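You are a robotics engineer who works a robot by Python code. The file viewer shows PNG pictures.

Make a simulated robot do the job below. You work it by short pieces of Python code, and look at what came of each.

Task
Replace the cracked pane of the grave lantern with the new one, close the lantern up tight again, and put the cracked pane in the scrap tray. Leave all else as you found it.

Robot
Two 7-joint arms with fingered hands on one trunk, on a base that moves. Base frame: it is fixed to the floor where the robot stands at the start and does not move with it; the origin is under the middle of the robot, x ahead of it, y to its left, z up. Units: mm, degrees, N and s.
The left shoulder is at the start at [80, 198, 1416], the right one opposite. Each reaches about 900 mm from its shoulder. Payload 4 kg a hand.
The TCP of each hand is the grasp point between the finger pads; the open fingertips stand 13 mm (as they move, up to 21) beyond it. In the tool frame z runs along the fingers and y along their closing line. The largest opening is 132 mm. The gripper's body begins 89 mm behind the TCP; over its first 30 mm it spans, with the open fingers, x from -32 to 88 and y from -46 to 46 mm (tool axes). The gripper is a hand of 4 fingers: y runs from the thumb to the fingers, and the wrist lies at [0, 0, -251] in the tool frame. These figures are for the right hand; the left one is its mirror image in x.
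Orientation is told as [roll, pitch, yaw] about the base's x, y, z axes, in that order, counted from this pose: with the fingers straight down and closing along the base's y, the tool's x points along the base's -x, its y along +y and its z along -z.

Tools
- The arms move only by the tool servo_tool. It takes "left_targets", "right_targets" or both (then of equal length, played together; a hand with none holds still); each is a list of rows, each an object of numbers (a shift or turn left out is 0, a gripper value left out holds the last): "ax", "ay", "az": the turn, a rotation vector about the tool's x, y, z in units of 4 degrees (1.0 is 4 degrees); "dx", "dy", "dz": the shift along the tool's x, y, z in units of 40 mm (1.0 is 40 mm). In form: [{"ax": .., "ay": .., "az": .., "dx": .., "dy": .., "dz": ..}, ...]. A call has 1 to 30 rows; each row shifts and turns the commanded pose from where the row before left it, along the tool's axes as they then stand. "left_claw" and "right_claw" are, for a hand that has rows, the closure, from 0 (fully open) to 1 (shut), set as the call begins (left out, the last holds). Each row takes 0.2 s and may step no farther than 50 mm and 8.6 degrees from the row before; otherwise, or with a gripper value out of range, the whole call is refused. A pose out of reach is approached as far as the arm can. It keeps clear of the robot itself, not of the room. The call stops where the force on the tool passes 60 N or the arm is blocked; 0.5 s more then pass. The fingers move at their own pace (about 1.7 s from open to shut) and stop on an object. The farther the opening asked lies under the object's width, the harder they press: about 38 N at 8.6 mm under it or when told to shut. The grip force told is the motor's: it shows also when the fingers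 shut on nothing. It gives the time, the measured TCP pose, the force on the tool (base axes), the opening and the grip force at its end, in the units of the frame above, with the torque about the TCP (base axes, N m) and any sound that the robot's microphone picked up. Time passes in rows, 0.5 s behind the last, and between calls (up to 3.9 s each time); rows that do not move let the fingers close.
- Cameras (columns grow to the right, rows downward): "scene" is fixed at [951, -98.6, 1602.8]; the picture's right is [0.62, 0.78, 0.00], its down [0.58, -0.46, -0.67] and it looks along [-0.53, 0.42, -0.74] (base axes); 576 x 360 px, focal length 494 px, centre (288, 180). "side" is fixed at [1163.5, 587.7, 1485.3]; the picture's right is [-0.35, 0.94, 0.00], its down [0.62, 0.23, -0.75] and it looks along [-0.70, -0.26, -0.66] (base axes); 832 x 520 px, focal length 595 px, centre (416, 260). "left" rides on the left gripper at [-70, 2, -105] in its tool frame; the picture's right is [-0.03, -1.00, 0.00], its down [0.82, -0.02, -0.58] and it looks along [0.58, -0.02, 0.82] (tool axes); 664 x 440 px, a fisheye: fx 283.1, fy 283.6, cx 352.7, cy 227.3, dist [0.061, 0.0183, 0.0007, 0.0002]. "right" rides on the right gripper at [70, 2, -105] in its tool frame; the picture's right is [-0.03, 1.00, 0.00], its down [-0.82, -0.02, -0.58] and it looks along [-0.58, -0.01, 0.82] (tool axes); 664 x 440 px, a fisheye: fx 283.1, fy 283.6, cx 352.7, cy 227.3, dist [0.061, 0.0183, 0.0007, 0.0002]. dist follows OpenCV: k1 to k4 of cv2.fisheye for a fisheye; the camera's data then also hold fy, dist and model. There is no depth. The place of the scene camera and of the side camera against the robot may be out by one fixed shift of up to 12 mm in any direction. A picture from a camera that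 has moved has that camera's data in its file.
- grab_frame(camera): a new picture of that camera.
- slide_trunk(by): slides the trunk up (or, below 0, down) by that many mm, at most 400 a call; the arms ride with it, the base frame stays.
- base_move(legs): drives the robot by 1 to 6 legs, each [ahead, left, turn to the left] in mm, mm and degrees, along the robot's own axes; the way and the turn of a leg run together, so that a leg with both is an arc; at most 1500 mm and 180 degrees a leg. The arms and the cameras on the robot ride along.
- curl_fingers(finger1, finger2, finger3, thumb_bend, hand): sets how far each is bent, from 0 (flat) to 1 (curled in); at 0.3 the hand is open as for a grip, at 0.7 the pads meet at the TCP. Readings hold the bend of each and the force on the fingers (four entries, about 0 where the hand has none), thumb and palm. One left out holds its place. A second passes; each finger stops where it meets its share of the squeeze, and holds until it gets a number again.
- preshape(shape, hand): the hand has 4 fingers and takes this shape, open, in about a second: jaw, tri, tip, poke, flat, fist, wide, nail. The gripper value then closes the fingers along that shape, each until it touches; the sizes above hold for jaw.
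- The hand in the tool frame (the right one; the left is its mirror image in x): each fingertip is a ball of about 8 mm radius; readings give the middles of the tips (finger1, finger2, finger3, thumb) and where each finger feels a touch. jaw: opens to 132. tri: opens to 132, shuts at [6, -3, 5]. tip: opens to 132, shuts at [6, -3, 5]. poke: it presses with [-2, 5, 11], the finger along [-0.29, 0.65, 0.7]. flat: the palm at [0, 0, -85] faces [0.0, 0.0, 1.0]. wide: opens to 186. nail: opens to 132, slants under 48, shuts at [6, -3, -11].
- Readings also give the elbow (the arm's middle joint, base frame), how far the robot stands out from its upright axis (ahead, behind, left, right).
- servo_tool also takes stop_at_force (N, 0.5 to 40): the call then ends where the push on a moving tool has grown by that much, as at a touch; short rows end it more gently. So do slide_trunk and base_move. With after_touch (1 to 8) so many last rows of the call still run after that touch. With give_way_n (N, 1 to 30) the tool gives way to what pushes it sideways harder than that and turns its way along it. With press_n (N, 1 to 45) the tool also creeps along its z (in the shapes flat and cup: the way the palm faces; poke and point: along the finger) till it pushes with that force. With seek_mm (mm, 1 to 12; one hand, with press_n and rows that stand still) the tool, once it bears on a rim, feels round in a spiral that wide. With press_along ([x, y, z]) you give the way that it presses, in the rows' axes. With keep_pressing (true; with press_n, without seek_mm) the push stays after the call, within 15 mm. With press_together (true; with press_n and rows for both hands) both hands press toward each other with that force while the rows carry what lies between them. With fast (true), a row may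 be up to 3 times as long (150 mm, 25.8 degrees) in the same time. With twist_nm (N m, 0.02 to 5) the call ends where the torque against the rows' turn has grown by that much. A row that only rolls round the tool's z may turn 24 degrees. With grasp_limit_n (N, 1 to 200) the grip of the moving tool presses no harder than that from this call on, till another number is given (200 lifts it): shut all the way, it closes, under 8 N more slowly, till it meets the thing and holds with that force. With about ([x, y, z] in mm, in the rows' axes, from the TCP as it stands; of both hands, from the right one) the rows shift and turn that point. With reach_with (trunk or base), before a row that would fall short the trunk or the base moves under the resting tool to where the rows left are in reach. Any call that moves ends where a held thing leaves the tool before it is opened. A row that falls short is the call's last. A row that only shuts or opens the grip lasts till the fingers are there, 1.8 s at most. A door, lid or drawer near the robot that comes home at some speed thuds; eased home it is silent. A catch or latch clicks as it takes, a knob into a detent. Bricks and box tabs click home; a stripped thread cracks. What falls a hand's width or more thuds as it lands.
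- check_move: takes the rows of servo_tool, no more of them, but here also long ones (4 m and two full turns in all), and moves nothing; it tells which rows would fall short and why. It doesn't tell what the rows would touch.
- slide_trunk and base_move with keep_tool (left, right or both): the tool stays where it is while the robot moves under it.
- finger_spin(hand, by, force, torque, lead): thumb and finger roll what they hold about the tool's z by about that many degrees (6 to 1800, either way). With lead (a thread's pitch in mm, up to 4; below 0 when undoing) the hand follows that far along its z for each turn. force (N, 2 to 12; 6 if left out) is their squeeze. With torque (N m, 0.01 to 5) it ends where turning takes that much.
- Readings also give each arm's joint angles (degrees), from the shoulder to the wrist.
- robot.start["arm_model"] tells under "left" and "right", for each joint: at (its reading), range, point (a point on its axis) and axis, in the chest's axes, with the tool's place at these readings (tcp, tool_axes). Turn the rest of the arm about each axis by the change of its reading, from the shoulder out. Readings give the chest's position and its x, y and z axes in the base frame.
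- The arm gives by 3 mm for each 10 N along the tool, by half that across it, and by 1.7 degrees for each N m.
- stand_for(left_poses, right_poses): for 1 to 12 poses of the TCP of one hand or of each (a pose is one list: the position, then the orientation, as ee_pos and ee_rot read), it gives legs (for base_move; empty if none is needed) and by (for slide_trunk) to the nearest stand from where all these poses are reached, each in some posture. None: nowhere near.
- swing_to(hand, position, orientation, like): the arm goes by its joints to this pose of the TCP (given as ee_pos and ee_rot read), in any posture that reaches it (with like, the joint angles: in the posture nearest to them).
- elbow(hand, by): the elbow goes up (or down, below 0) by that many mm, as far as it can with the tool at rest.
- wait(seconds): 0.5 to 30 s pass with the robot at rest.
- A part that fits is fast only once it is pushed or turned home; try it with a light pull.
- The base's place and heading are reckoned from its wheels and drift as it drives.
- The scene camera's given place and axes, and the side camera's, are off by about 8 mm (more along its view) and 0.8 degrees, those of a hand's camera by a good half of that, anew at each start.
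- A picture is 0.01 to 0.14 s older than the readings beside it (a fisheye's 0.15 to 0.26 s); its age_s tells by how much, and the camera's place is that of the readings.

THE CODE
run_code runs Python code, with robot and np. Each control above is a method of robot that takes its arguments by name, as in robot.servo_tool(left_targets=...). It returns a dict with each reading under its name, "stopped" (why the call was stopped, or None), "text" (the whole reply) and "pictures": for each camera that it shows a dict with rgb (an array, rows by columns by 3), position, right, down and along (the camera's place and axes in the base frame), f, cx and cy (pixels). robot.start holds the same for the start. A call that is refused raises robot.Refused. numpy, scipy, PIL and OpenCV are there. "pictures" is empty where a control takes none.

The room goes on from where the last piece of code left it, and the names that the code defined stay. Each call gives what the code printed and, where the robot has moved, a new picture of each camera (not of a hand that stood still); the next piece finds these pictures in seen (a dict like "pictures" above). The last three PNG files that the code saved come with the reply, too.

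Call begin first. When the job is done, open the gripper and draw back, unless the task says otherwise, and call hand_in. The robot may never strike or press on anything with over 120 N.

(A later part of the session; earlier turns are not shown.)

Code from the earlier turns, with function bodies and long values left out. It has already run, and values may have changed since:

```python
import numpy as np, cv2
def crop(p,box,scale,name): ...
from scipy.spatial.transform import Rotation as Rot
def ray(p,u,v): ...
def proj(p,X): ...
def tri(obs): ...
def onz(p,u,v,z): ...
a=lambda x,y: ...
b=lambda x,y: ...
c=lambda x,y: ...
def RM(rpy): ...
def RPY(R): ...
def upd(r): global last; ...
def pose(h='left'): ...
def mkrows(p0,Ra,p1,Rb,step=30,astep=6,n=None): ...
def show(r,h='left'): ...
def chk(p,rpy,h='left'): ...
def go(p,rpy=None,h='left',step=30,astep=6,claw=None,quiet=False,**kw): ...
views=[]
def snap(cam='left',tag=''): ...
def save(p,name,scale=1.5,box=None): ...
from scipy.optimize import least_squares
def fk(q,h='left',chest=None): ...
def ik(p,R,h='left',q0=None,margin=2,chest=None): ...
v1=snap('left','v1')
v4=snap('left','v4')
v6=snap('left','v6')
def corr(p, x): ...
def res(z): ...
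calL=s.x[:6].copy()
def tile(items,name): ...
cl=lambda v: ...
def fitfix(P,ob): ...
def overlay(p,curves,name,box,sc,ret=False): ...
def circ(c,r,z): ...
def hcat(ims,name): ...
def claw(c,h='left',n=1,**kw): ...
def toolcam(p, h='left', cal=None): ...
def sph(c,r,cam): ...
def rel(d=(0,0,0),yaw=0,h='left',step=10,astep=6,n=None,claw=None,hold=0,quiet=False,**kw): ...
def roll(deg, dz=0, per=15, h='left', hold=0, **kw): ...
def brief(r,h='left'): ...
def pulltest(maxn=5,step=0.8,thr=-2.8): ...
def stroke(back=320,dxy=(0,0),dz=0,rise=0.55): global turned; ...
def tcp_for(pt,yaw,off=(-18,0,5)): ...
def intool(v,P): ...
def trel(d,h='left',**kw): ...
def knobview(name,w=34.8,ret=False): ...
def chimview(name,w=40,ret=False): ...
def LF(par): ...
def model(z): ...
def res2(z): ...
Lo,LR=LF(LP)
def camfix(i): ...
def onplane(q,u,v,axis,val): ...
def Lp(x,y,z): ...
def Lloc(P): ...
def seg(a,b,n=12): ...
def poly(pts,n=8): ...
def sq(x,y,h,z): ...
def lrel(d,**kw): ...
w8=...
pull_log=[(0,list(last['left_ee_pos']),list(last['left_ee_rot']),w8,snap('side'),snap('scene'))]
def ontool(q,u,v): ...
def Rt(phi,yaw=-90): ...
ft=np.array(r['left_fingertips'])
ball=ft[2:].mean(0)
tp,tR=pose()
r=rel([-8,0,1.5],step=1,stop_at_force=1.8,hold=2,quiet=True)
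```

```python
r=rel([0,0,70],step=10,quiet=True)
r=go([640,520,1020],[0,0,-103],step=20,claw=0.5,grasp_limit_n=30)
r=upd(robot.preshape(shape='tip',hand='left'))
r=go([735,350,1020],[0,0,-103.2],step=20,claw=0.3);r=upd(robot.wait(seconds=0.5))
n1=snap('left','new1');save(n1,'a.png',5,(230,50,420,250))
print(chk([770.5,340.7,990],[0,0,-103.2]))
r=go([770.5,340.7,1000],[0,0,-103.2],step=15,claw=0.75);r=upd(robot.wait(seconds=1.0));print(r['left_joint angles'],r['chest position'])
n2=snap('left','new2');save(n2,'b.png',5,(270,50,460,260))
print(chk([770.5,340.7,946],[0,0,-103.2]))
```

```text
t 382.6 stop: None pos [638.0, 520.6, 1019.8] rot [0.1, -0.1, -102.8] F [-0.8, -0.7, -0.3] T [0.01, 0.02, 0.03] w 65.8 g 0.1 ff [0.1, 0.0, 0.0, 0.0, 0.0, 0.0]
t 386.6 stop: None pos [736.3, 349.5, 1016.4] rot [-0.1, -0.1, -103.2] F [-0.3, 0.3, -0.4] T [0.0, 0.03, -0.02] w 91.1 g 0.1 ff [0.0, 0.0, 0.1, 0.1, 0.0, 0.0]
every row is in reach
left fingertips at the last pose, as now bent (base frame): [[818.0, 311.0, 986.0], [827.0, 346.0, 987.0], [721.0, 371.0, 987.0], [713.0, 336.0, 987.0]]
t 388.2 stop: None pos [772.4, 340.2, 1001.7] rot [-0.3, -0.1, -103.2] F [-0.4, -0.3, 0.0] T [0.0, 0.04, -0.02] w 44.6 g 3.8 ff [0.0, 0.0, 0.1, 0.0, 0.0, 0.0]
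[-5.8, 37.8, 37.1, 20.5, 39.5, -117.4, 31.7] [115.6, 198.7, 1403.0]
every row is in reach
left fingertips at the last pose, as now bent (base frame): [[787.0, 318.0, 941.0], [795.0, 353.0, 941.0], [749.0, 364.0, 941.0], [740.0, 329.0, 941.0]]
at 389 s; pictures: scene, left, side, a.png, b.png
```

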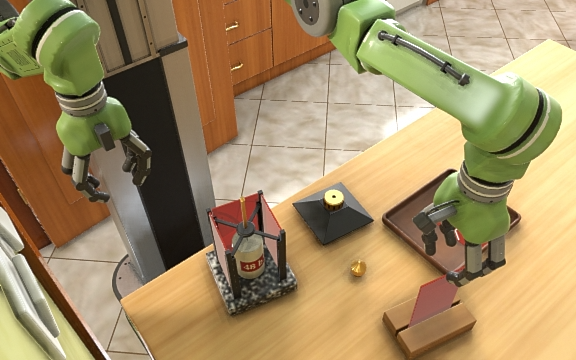

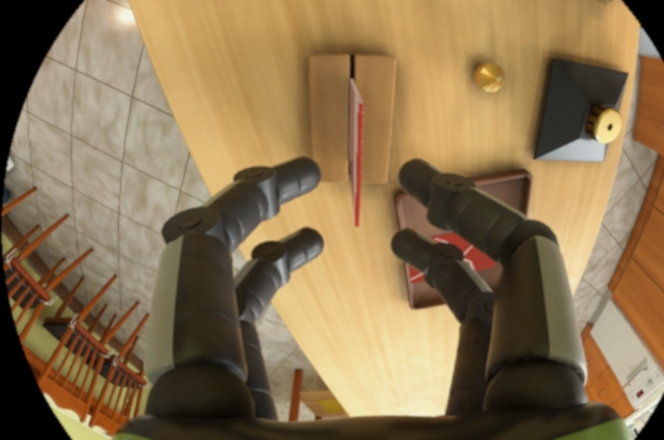

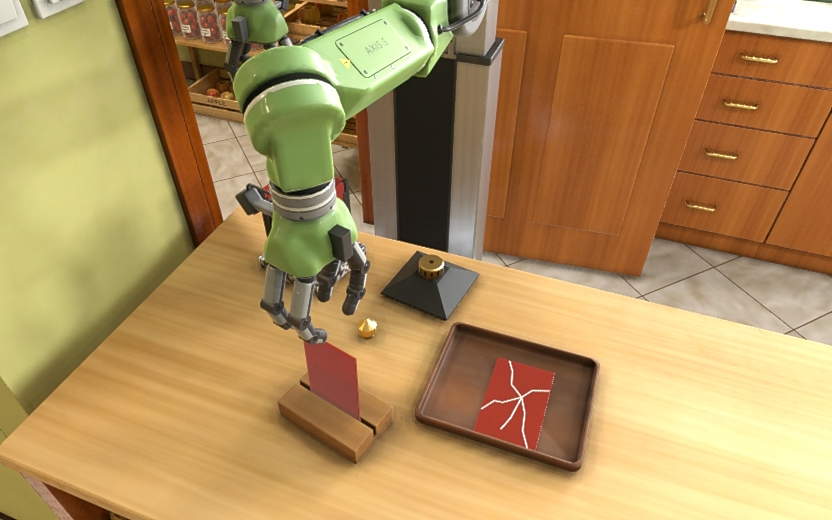

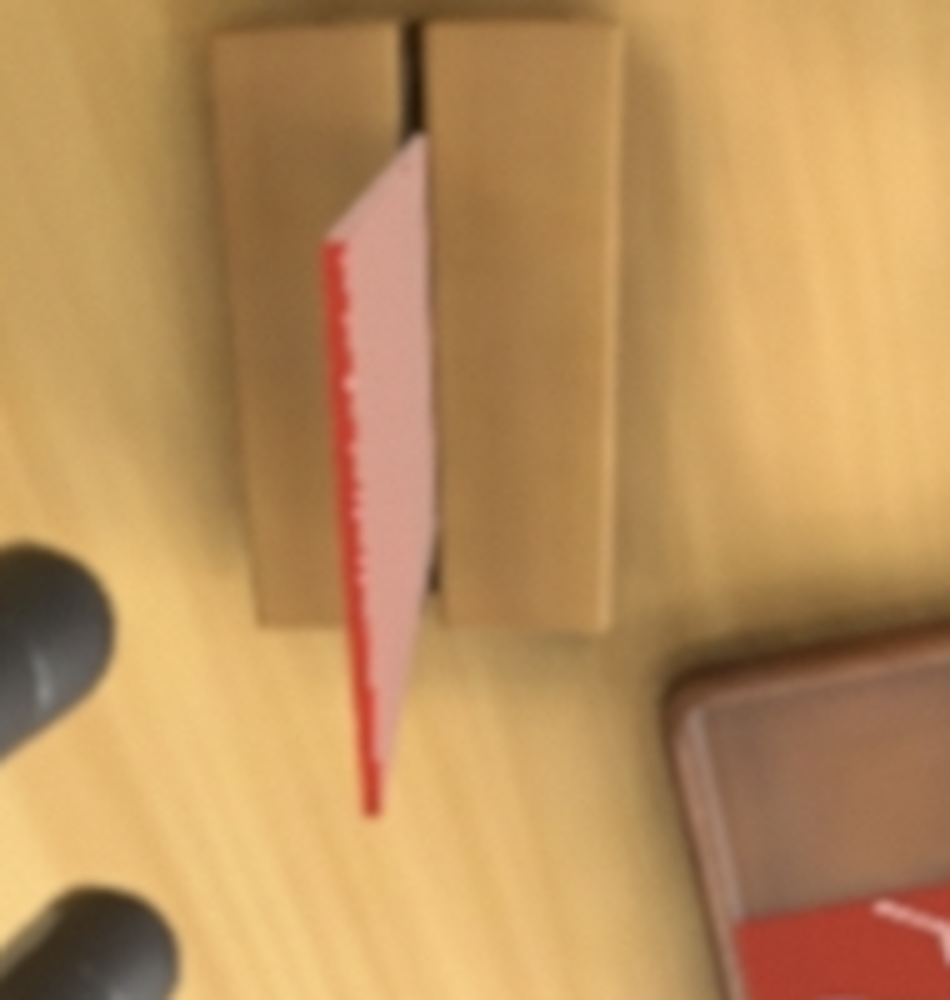

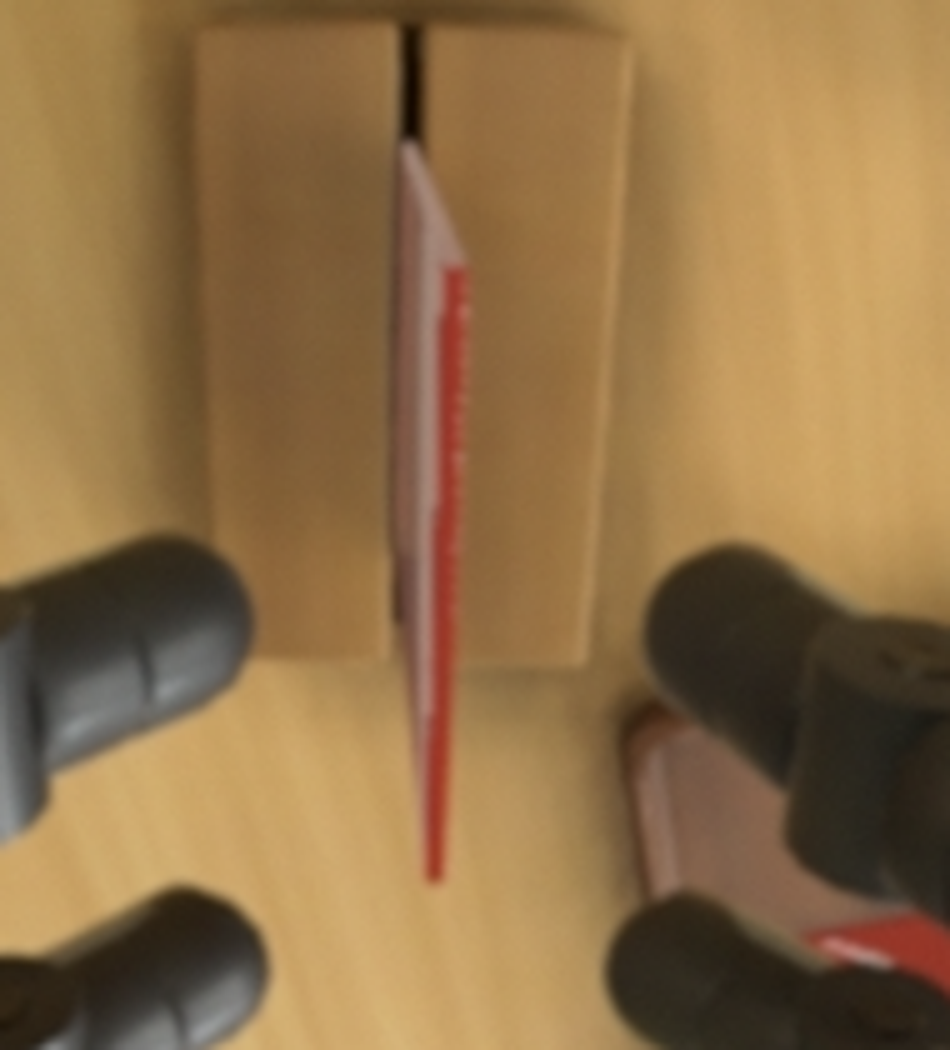

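```python
def avgcam(v):
    q=toolcam(v);q2=corr(v,calL);q['position']=(q['position']+q2['position'])/2;return q
a1=lambda x,y:(avgcam(n1),230+x/5,50+y/5)
a2=lambda x,y:(avgcam(n2),270+x/5,50+y/5)
NL,e=tri([a1(335,243),a2(456,268),(avgcam(v6),527/1.5,323/1.5),(avgcam(v4),513/1.5,441/1.5)]);print(NL,e)
NR,e=tri([a1(372,817),a2(435,882),(avgcam(v6),647/1.5,323/1.5),(avgcam(v4),573/1.5,479/1.5),(avgcam(v1),169/1.5,84/1.5)]);print(NR,e)
S0,e=tri([a1(412,22),a2(411,25),(avgcam(v6),499/1.5,257/1.5),(avgcam(v1),376/1.5,52/1.5)]);print(S0,e)
S1,e=tri([a1(420,135),a2(409,142),(avgcam(v6),526/1.5,256/1.5)]);print(S1,e)
Rn=RM([0,0,-103.2]);c=(NL+NR)/2
for P_ in [NL,NR,S0,S1]: print(Rn.T@(P_-c))
q=avgcam(n2)
print([Rn.T@(onz(q,270+x/5,50+y/5,z)-c) for x,y,z in [(411,25,S0[2]),(398,620,S0[2]),(409,142,S0[2]),(456,268,951),(435,882,951),(398,25,S0[2]),(425,25,S0[2])]])
```

```text
[762.65 302.58 949.66] [0.9, 0.8, 1.0, 0.7]
[781.1  381.14 950.92] [0.5, 0.9, 0.7, 0.1, 0.8]
[761.37 277.56 829.88] [2.2, 2.2, 2.7, 3.7]
[766.47 300.4  833.26] [1.1, 0.9, 0.6]
[-40.35  -0.01   0.63]
[40.35  0.01 -0.63]
[-64.99   4.45 120.41]
[-41.6    4.2  117.03]
[array([-62.81,   4.95, 120.41]), array([ 57.66,   6.29, 120.41]), array([-41.23,   5.06, 120.41]), array([-39.81,   0.12,  -0.71]), array([40.87,  0.78, -0.71]), array([-62.79,   7.29, 120.41]), array([-62.85,   2.42, 120.41])]
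at 389 s; pictures: none, as the robot has not moved
```

```python
def tooly(v,u,w,y=0):
    q=toolcam(v);o,d=ray(q,u,w);o=v['tR'].T@(o-v['tp']);d=v['tR'].T@d;return o+d*(y-o[1])/d[1]
def toolz(v,u,w,z):
    q=toolcam(v);o,d=ray(q,u,w);o=v['tR'].T@(o-v['tp']);d=v['tR'].T@d;return o+d*(z-o[2])/d[2]
def topfit(v,near,far,W=81.0):
    best=None
    for z in np.arange(-20,80,0.05):
        a_=toolz(v,*near,z);b_=toolz(v,*far,z);e=abs(np.linalg.norm(a_-b_)-W)
        if best is None or e<best[0]: best=(e,a_,b_)
    return best[1],best[2]
print('cracked',topfit(w8,(280+330/4,40+344/4),(280+307/4,40+993/4)))
print('new',topfit(n2,(270+456/5,50+268/5),(270+435/5,50+882/5)))
tgt=c+Rn@np.array([0.3,5.3,0]);tgt[2]=962
r=go(tgt,[0,0,-103.7],step=6,claw=0.78,stop_at_force=2.5);r=upd(robot.wait(seconds=1.0))
n3=snap('left','new3');save(n3,'a.png',4,(280,40,440,320))
```

```text
cracked (array([-41.97,   0.69,  -7.55]), array([39.03,  0.73, -7.55]))
new (array([-38.8 ,  -0.65,  51.35]), array([42.19,  0.  , 51.35]))
t 391.6 stop: None pos [773.7, 340.2, 960.7] rot [-0.2, 0.3, -103.7] F [0.7, -0.3, -0.9] T [0.05, -0.01, 0.0] w 28.9 g 0.0 ff [0.1, 0.0, 0.1, 0.1, 0.0, 0.0]
at 393 s; pictures: scene, left, side, a.png
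```

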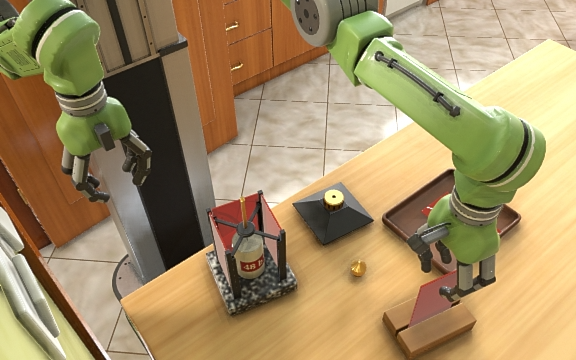

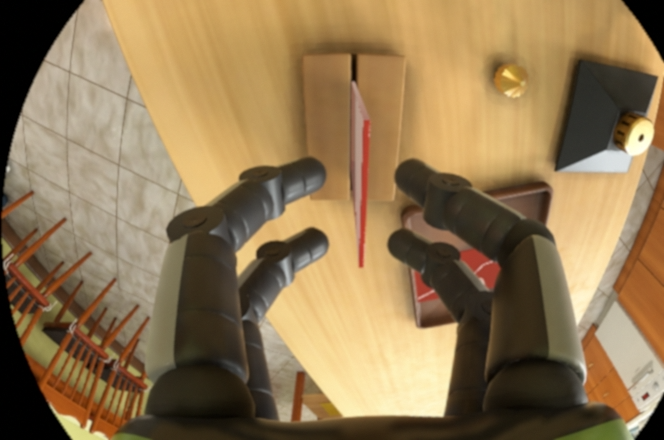

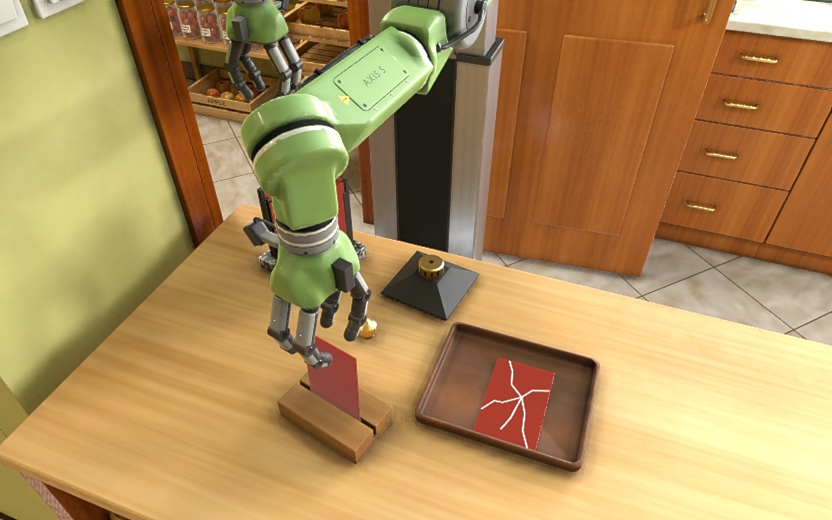

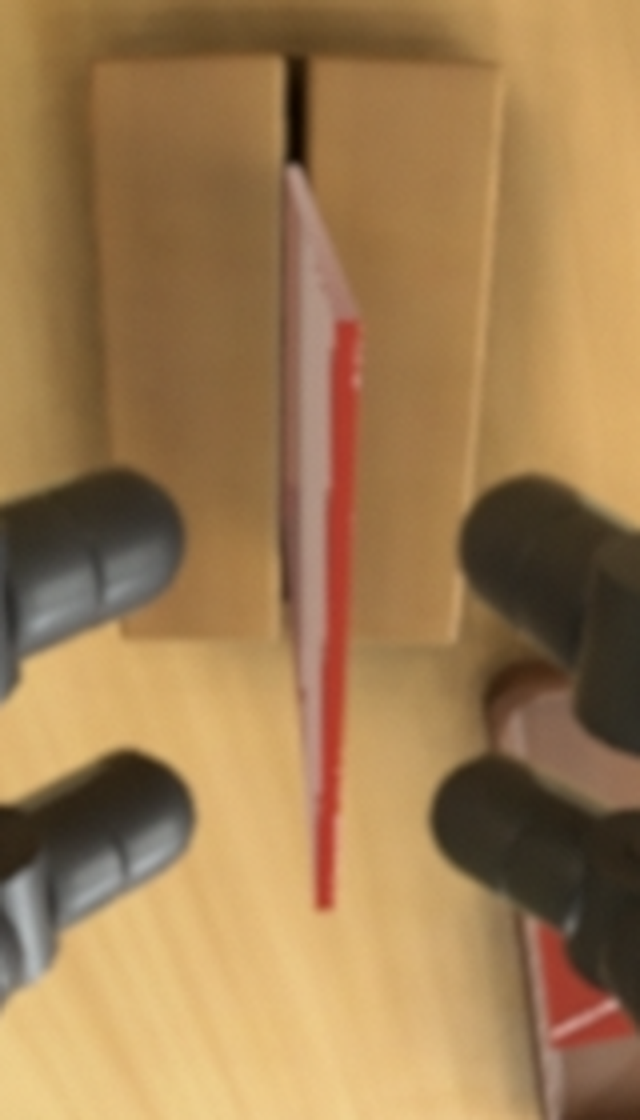

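```python
a_,b_=topfit(n3,(280+347/4,40+321/4),(280+325/4,40+909/4));print(a_,b_)
zs=a_[2]+118
print('slot',toolz(n3,280+296/4,40+57/4,zs),toolz(n3,280+286/4,40+600/4,zs),'pane at slot',toolz(n3,280+293/4,40+163/4,zs))
vv=pull_log[-1][3]
print('cracked bottom',toolz(vv,356.9,83.1,128.5))
```

```text
[-39.49  -1.6   10.35] [41.51 -1.81 10.35]
slot [-62.98   3.35 128.35] [ 55.56   3.78 128.35] pane at slot [-42.35   3.61 128.35]
cracked bottom [-40.97   0.48 128.5 ]
at 393 s; pictures: none, as the robot has not moved
```

```python
r=trel([2.0,2.8,17.9],step=2,stop_at_force=2.0,hold=2)
n4=snap('left','new4');save(n4,'a.png',4,(280,40,440,320))
```

```text
t 395.1 stop: None pos [777.5, 341.6, 942.6] rot [-0.1, 0.3, -103.7] F [-0.6, -0.5, 0.4] T [0.01, 0.0, -0.01] w 28.9 g 0.1 ff [0.0, 0.1, 0.0, 0.1, 0.1, 0.0]
at 395 s; pictures: scene, left, side, a.png
```

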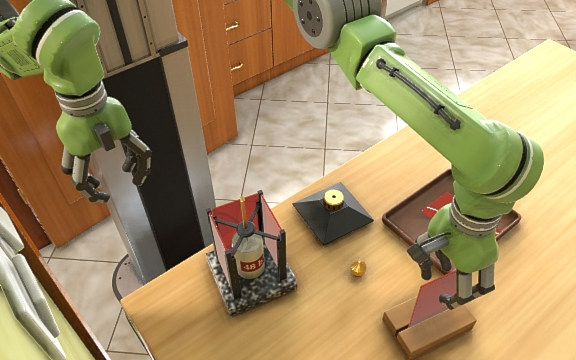

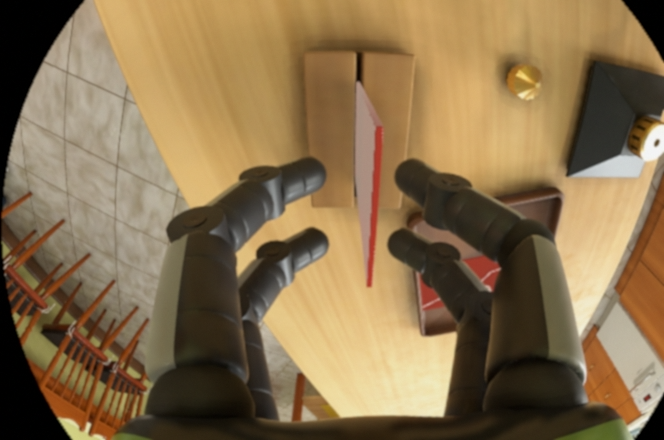

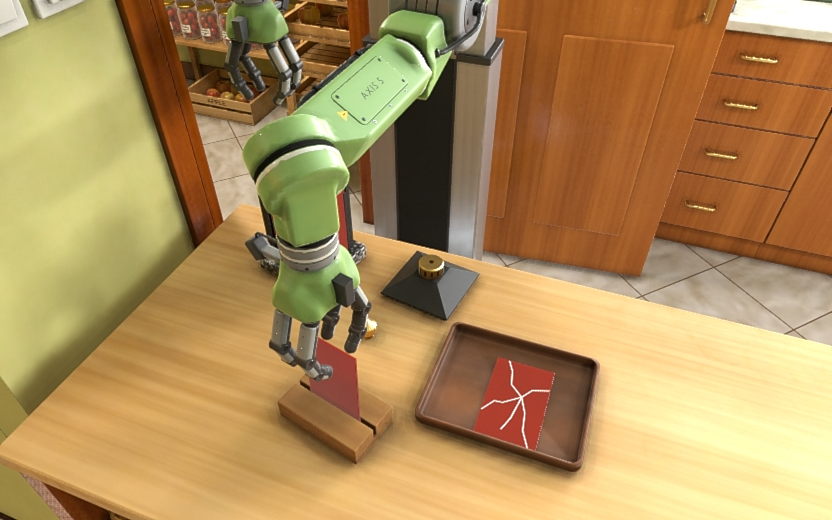

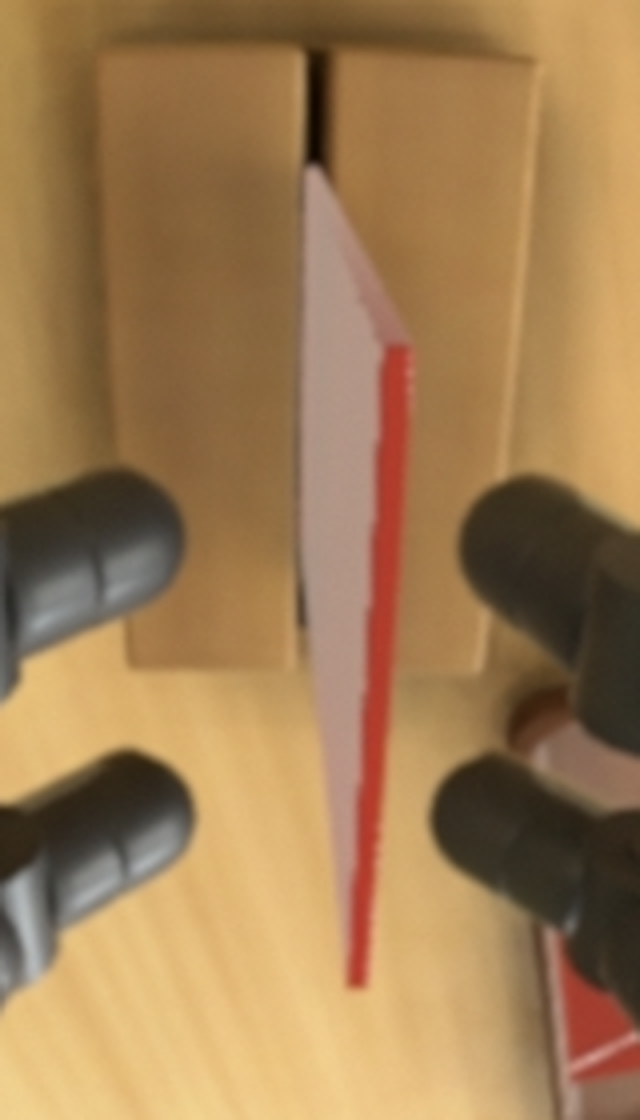

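```python
r=trel([0,-1.3,0],hold=2,quiet=True);brief(r)
r=claw(0.88,n=2,grasp_limit_n=7);brief(r)
r=claw(0.94,n=3,grasp_limit_n=7);brief(r)
n5=snap('left','new5')
r=claw(1.0,n=2,grasp_limit_n=7);r=upd(robot.wait(seconds=1.0));brief(r);print(r['left_fingertips'],r.get('left_touch'),r['left_grip_force'])
n6=snap('left','new6')
tile([(v,(310,40,410,320),4) for v in (n5,n6,pull_log[-1][3])],'a.png')
```

```text
395.8 [776.2, 343.2, 941.9] [0.0, 0.3, -103.7] F [0.12, -0.01, 0.43] T [0.0, 0.02, -0.01] ff [0.1, 0.1, 0.0, 0.1, 0.0, 0.0] w 28.9 j7 25.1 None
396.9 [776.2, 343.2, 941.9] [0.0, 0.5, -103.7] F [0.11, 0.11, 0.03] T [0.0, 0.04, 0.01] ff [0.1, 0.0, 0.0, 0.0, 0.0, 0.0] w 15.5 j7 25.1 None
398.6 [776.2, 343.2, 941.9] [0.0, 0.5, -103.7] F [-0.09, 0.17, 0.02] T [-0.01, 0.03, -0.02] ff [0.0, 0.1, 0.0, 0.0, 0.0, 0.0] w 7.3 j7 25.1 None
401.2 [776.2, 343.2, 941.6] [0.1, 0.3, -103.6] F [-0.07, 0.0, 0.03] T [0.0, 0.02, -0.03] ff [6.1, 5.9, 5.9, 0.0, 6.2, 0.0] w 0.1 j7 25.1 None
[[-18.6, 7.4, 4.6], [18.1, 6.8, 4.7], [18.0, -6.9, 4.5], [-19.7, -6.6, 4.4]] [[-18.3, 1.6, 4.5], [17.9, 0.1, 4.4], [18.1, -1.8, 5.4], [-19.3, -1.6, 5.1]] 7.1
at 401 s; pictures: scene, left, side, a.png
```

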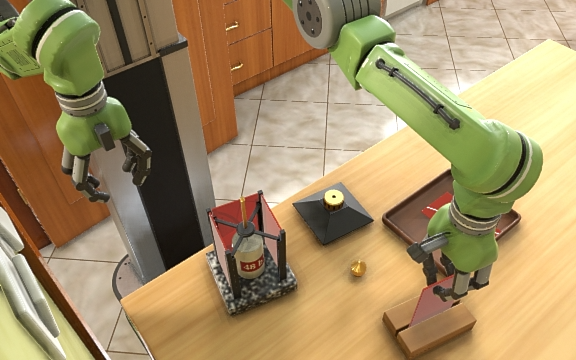

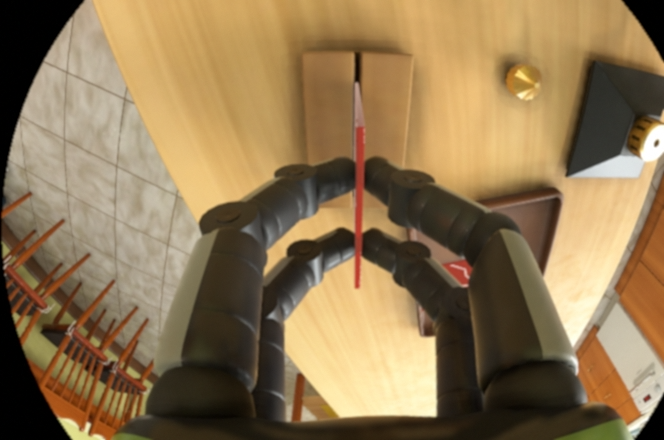

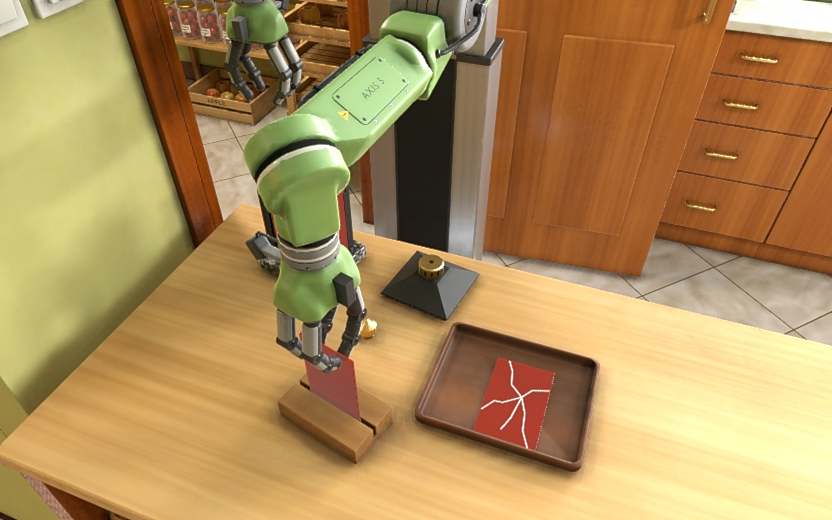

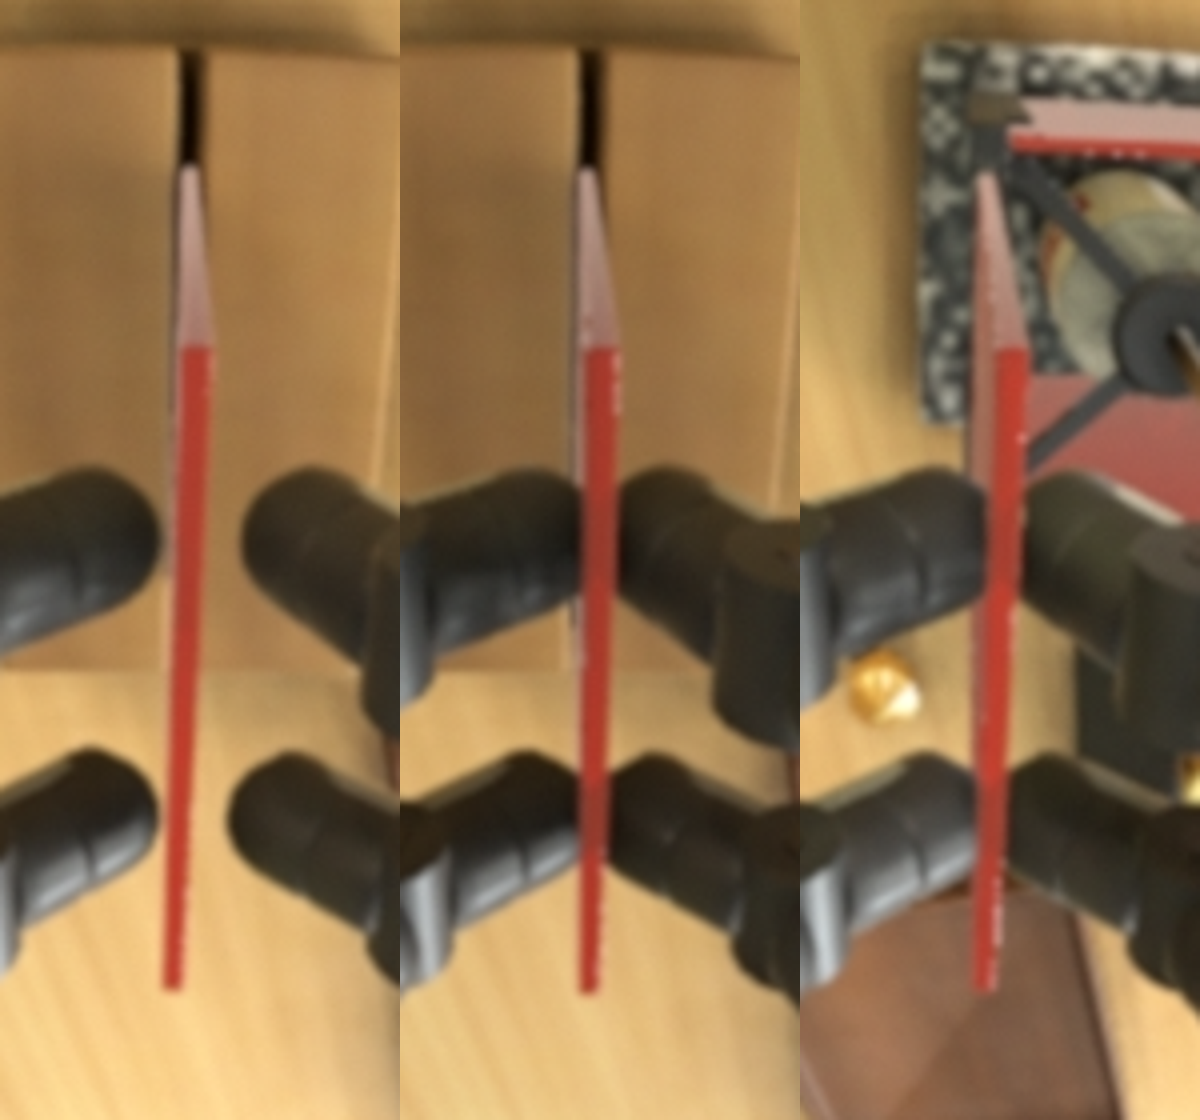

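```python
r=rel([0,0,8],step=2,stop_at_force=3,hold=2,quiet=True);brief(r)
r=rel([0,0,40],step=4,stop_at_force=3,hold=2,quiet=True);brief(r)
n7=snap('left','new7')
if not r['stopped']:
    r=go([720,290,1050],[0,0,-103.6],step=12,quiet=True)
    r=go([640,190,1104],[0,0,-103.6],step=12,quiet=True)
    r=go(Lp(100,0,1104),[0,0,-103.6],step=10);r=upd(robot.wait(seconds=0.7))
n8=snap('left','new8')
tile([(v,(310,40,410,320),4) for v in (n7,n8,pull_log[-1][3])],'a.png')
print(r['left_fingertips'],r['chest position'],r['left_joint angles'])
```

```text
402.7 [776.7, 341.6, 950.8] [0.1, 0.3, -103.6] F [-0.25, 0.07, -0.79] T [0.03, -0.01, 0.03] ff [6.1, 5.9, 5.8, 0.0, 6.2, 0.0] w 0.1 j7 26.0 None
405.6 [776.7, 343.1, 991.9] [0.1, 0.3, -103.6] F [-0.21, -0.18, -0.63] T [-0.01, 0.01, 0.05] ff [6.2, 6.0, 5.9, 0.0, 6.2, 0.0] w 0.1 j7 29.6 None
t 413.0 stop: None pos [606.5, 141.8, 1102.1] rot [-0.1, 0.1, -103.7] F [-0.6, 0.3, -0.9] T [0.03, 0.01, 0.02] w 0.1 g 7.1 ff [6.9, 5.4, 5.5, 0.0, 6.8, 0.0]
   >> left_touch: [[-17.6, 2.5, 4.8], [17.3, 1.2, 5.0], [17.5, -2.1, 4.5], [-18.7, -0.7, 5.3]]
[[-18.6, 7.4, 4.6], [18.1, 6.8, 4.7], [18.0, -6.9, 4.5], [-19.7, -6.6, 4.4]] [114.2, 198.1, 1400.9] [-31.8, 7.6, 89.1, 12.3, 54.2, -140.4, 72.6]
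at 414 s; pictures: scene, left, side, a.png
```

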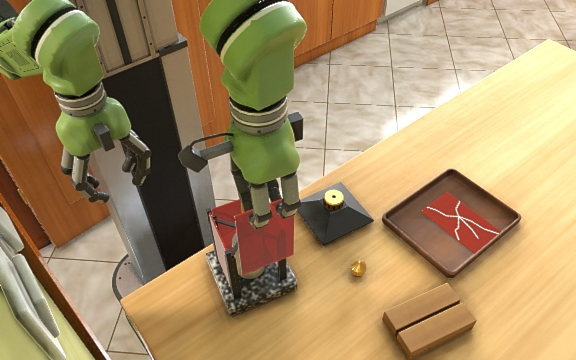

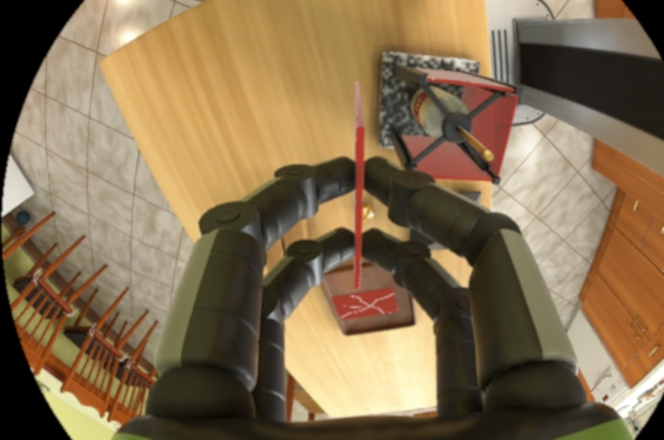

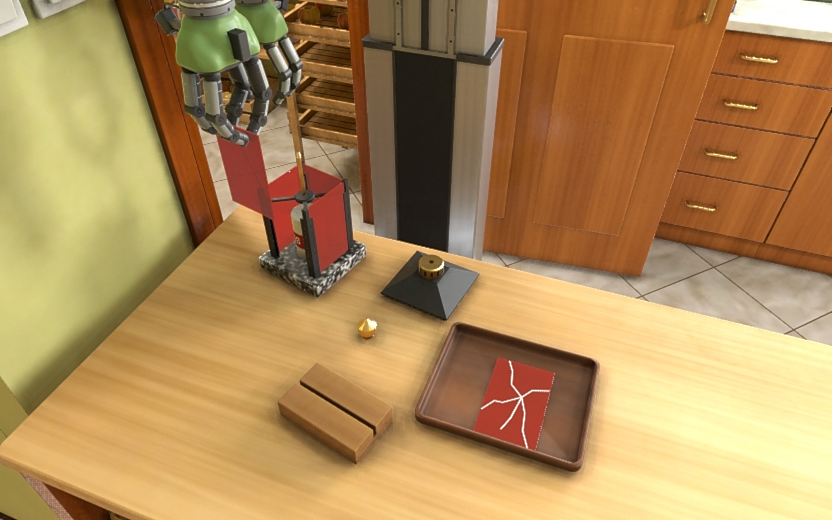

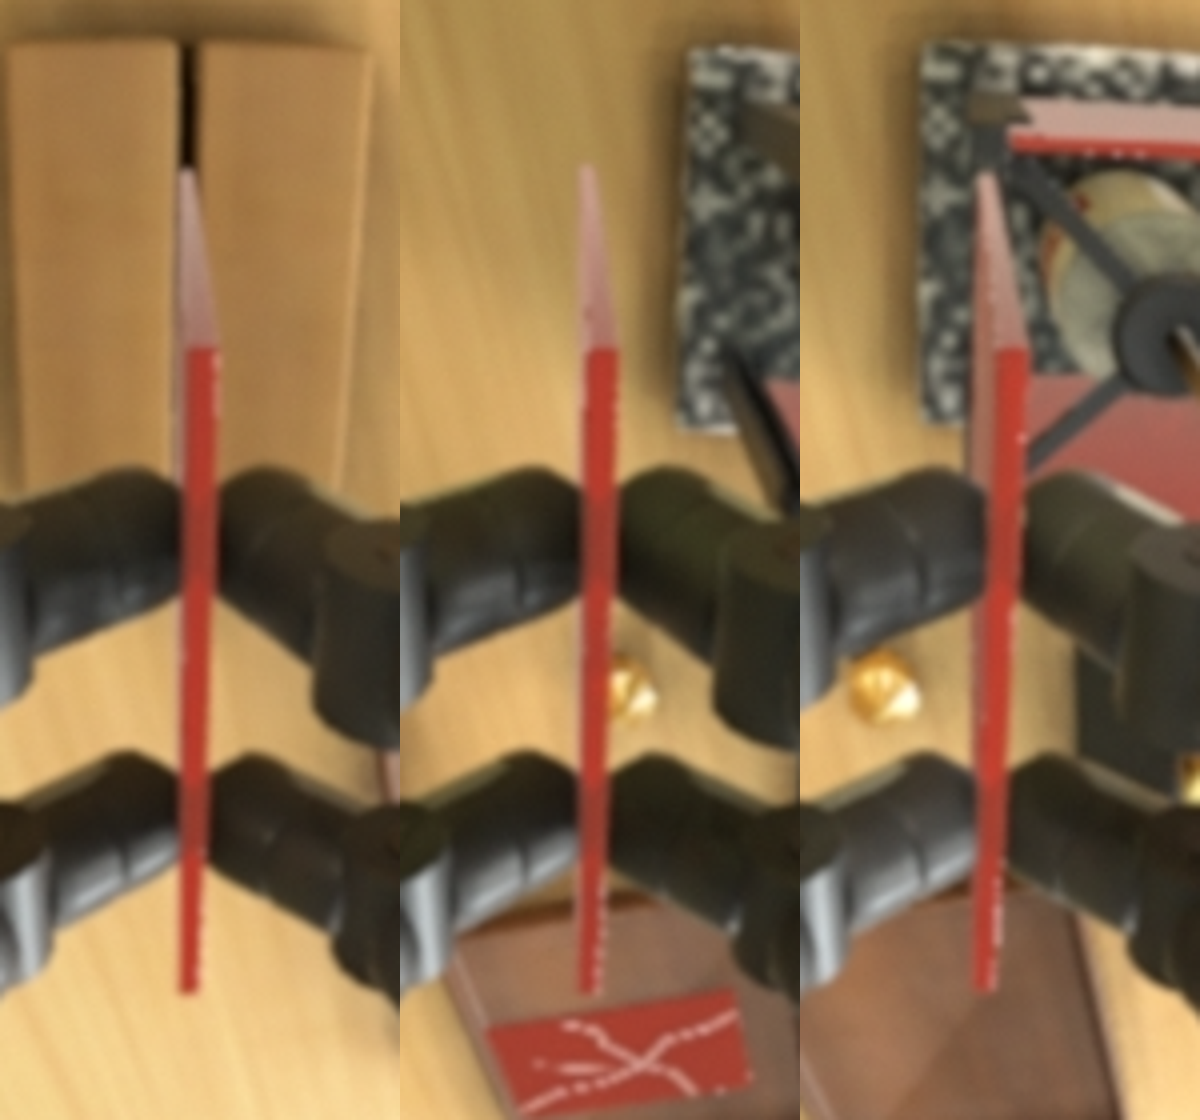

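```python
def inhand(v,nt,ft,nb):
    a_,b_=topfit(v,(310+nt[0]/4,40+nt[1]/4),(310+ft[0]/4,40+ft[1]/4));c_=toolz(v,310+nb[0]/4,40+nb[1]/4,a_[2]+136)
    return a_,b_,c_
# a camera fixed in the tool frame, free of the reading noise
Cm=np.mean([v['tR'].T@np.array([v['right'],v['down'],v['along']]).T for v in views if v.get('cam')=='left'],0)
U,_,Vt=np.linalg.svd(Cm);Cm=U@Vt
def toolcam(p,h='left',cal=None,tp=None,tR=None):
    tp=p['tp'] if tp is None else tp;tR=p['tR'] if tR is None else tR
    q=dict(p);q['position']=tp+tR@np.array([-70,2,-105.]);q['right'],q['down'],q['along']=(tR@Cm).T;return corr(q,calL)
ihC=inhand(pull_log[-1][3],(212,349),(184,993),(187,173));ihN=inhand(n8,(201,349),(190,994),(186,166))
print(ihC);print(ihN)
for ih in (ihC,ihN):
    a_,b_,c_=ih;print('yaw',np.degrees(np.arctan2(b_[1]-a_[1],81)),'lean y',np.degrees(np.arctan2(c_[1]-a_[1],136)),'lean x',np.degrees(np.arctan2(c_[0]-a_[0],136)),'bottom mid',c_+(b_-a_)/2)
print([ (np.round(Lloc(p[1]),1),p[2]) for p in pull_log])
```

```text
(array([-41.37,   0.42,  -7.05]), array([39.62,  1.13, -7.05]), array([-40.6 ,   0.5 , 128.95]))
(array([-41.4 ,   1.39,  -7.25]), array([39.59,  0.37, -7.25]), array([-42.01,   0.73, 128.75]))
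yaw 0.5005112194839888 lean y 0.033537859051462296 lean x 0.3241969980173372 bottom mid [ -0.1    0.85 128.95]
yaw -0.7244678552572336 lean y -0.2794756853887642 lean x -0.25555902000528613 bottom mid [ -1.51   0.22 128.75]
[(array([ 47.2,  -0.8, 956. ]), [0.0, 0.2, -103.4]), (array([ 47. ,  -0.3, 961.5]), [0.0, 0.2, -103.4]), (array([ 45.6,  -2.1, 976.2]), [0.0, 0.2, -103.4]), (array([ 45. ,   0.4, 997.2]), [0.0, 0.2, -103.4]), (array([  44.8,   -0.5, 1017.5]), [0.0, 0.2, -103.4]), (array([  46.1,   -0.7, 1038.4]), [0.0, 0.2, -103.4]), (array([  45.2,   -0.3, 1057.4]), [0.0, 0.1, -103.4]), (array([  44.6,    0.5, 1067. ]), [0.0, 0.2, -103.4]), (array([  46.6,   -1.3, 1076.2]), [0.0, 0.2, -103.4]), (array([  46.6,   -0.3, 1085. ]), [0.0, 0.2, -103.4]), (array([  46.9,   -0.3, 1091.7]), [0.0, 0.2, -103.4]), (array([  46.7,   -0.8, 1102.3]), [0.0, 0.2, -103.4])]
at 414 s; pictures: none, as the robot has not moved
```

```python
r=go(Lp(46.3,0.8,1103),[0,0.2,-104.35],step=4,stop_at_force=2);r=upd(robot.wait(seconds=0.7));print(Lloc(r['left_ee_pos']))
gray=lambda v:cv2.cvtColor(np.asarray(v['rgb']).astype(np.uint8),cv2.COLOR_RGB2GRAY)
refv=pull_log[-1][3];ref_tp=Lp(46.0,-0.4,1101.5);ref_tR=RM([0,0.2,-103.4]);refq=toolcam(refv,tp=ref_tp,tR=ref_tR)
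# features with known heights
cand=[(45.7,-45.7,962),(-45.7,-45.7,962),(-45.7,45.7,962),(0,0,942.4),(0,0,1018),(42,-46,961),(-40,-46,961),(0,-46,961),(-42,-38,945),(-42,38,945)]
cand+=[(x,-60,828) for x in(60,45,30,15,0,-15,-30,-45,-60)]+[(61,y,828) for y in(-45,-30,-15,0,15,30,45,60)]+[(30,y,828) for y in(-25,25)]
FP=np.array([Lp(*c_) for c_ in cand])
def patch(q,img,P,h=7,step=0.9):
    # metric patch on the horizontal plane through P, in lantern axes
    g=np.arange(-h,h+1)*step*np.linalg.norm(P-q['position'])/283
    XX,YY=np.meshgrid(g,g);pts=P+np.outer(XX.ravel(),LR[:,0])+np.outer(YY.ravel(),LR[:,1])
    uv=proj(q,pts)-0.5
    return cv2.remap(img,uv[:,0].astype(np.float32).reshape(XX.shape),uv[:,1].astype(np.float32).reshape(XX.shape),cv2.INTER_CUBIC),uv
def prep(v): return cv2.GaussianBlur(np.asarray(v['rgb']).astype(np.float32),(0,0),0.7)
def register(v,refv=refv,refq=refq,FP=FP,verbose=True):
    I0=prep(refv);I1=prep(v)
    def nrm(a): a=a-a.mean((0,1));return a/(np.sqrt((a**2).mean())+4)
    use=[];T0=[];W=[]
    for P in FP:
        a_,uv0=patch(refq,I0,P,5);_,uv1=patch(toolcam(v),I1,P,5)
        def bad(uv): return ((uv[:,0]>352)&(uv[:,0]<369)&(uv[:,1]>80))|((uv[:,1]>153)&(uv[:,0]<440))|(uv[:,1]>170)&(uv[:,0]<445)
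        m=~(bad(uv0)|bad(uv1))
        if m.mean()>0.7: use.append(P);T0.append(a_);W.append(m.reshape(a_.shape[:2]))
    def mk(x): return v['tp']+x[:3],Rot.from_rotvec(np.radians(x[3:])).as_matrix()@v['tR']
    def f(x):
        tp,tR=mk(x);q=toolcam(v,tp=tp,tR=tR);out=[]
        for P,a_,m in zip(use,T0,W):
            b_,_=patch(q,I1,P,5);out.append((nrm(b_[m][None])-nrm(a_[m][None])).ravel()*0.5)
        return np.r_[np.concatenate(out),x[:3]/2,x[3:]/0.25]
    def jac(x):
        J=[]
        for i in range(6):
            e=np.zeros(6);e[i]=0.3 if i<3 else 0.08;J.append((f(x+e)-f(x-e))/(2*e[i]))
        return np.array(J).T
    s=least_squares(f,np.zeros(6),jac=jac,max_nfev=15)
    if verbose: print('reg n',len(use),'dx',s.x,'rms',np.sqrt(np.mean(s.fun**2)))
    return mk(s.x)
def corners(tp,tR,ih):
    a_,b_,c_=ih;return np.array([Lloc(tp+tR@p_) for p_ in (c_,c_+b_-a_,a_,b_)])
print('ref',corners(ref_tp,ref_tR,ihC))
for p in pull_log[-5:-1]:
    tp_,tR_=register(p[3]);print(corners(tp_,tR_,ihC)[:2].ravel())
n9=snap('left','new9');tp_,tR_=register(n9);print('now',corners(tp_,tR_,ihN),Lloc(tp_),RPY(tR_))
tile([(v,(335,45,415,160),8) for v in (n9,refv)],'a.png')
```

```text
t 417.0 stop: None pos [552.3, 157.3, 1103.3] rot [-0.1, -0.1, -104.3] F [0.0, -0.2, -0.9] T [-0.01, -0.02, -0.02] w 0.1 g 7.6 ff [6.9, 5.3, 5.4, 0.0, 6.8, 0.0]
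   >> left_touch: [[-17.7, 1.8, 4.6], [18.4, 0.9, 5.4], [17.9, -1.7, 5.3], [-19.8, -1.4, 4.8]]
[  45.02    1.59 1103.6 ]
ref [[  46.66  -40.54  972.41]
 [  47.04   40.45  972.69]
 [  46.59  -41.79 1108.41]
 [  46.97   39.2  1108.69]]
reg n 24 dx [ 1.45 -0.58  0.34 -0.01  0.18 -0.14] rms 0.12462081586112167
[ 46.28 -39.94 938.28  46.86  41.05 938.49]
reg n 23 dx [-0.07  0.97 -0.47 -0.08  0.1  -0.12] rms 0.13707220572556145
[ 46.68 -40.78 946.71  47.22  40.21 946.85]
reg n 25 dx [-0.18  0.23 -1.01  0.    0.08 -0.04] rms 0.06947583129833432
[ 46.84 -40.3  954.91  47.28  40.69 955.16]
reg n 25 dx [-1.48  0.11  0.46 -0.02  0.06 -0.05] rms 0.10116377199393162
[ 45.98 -40.79 963.1   46.43  40.2  963.33]
reg n 25 dx [-0.07 -1.26 -1.68  0.1   0.01 -0.1 ] rms 0.07739079891061613
now [[  45.18  -41.68  973.18]
 [  45.1    39.31  973.17]
 [  46.18  -41.06 1109.18]
 [  46.1    39.93 1109.17]] [  45.25    0.35 1101.92] [  -0.14   -0.01 -104.3 ]
at 418 s; pictures: scene, left, side, a.png
```

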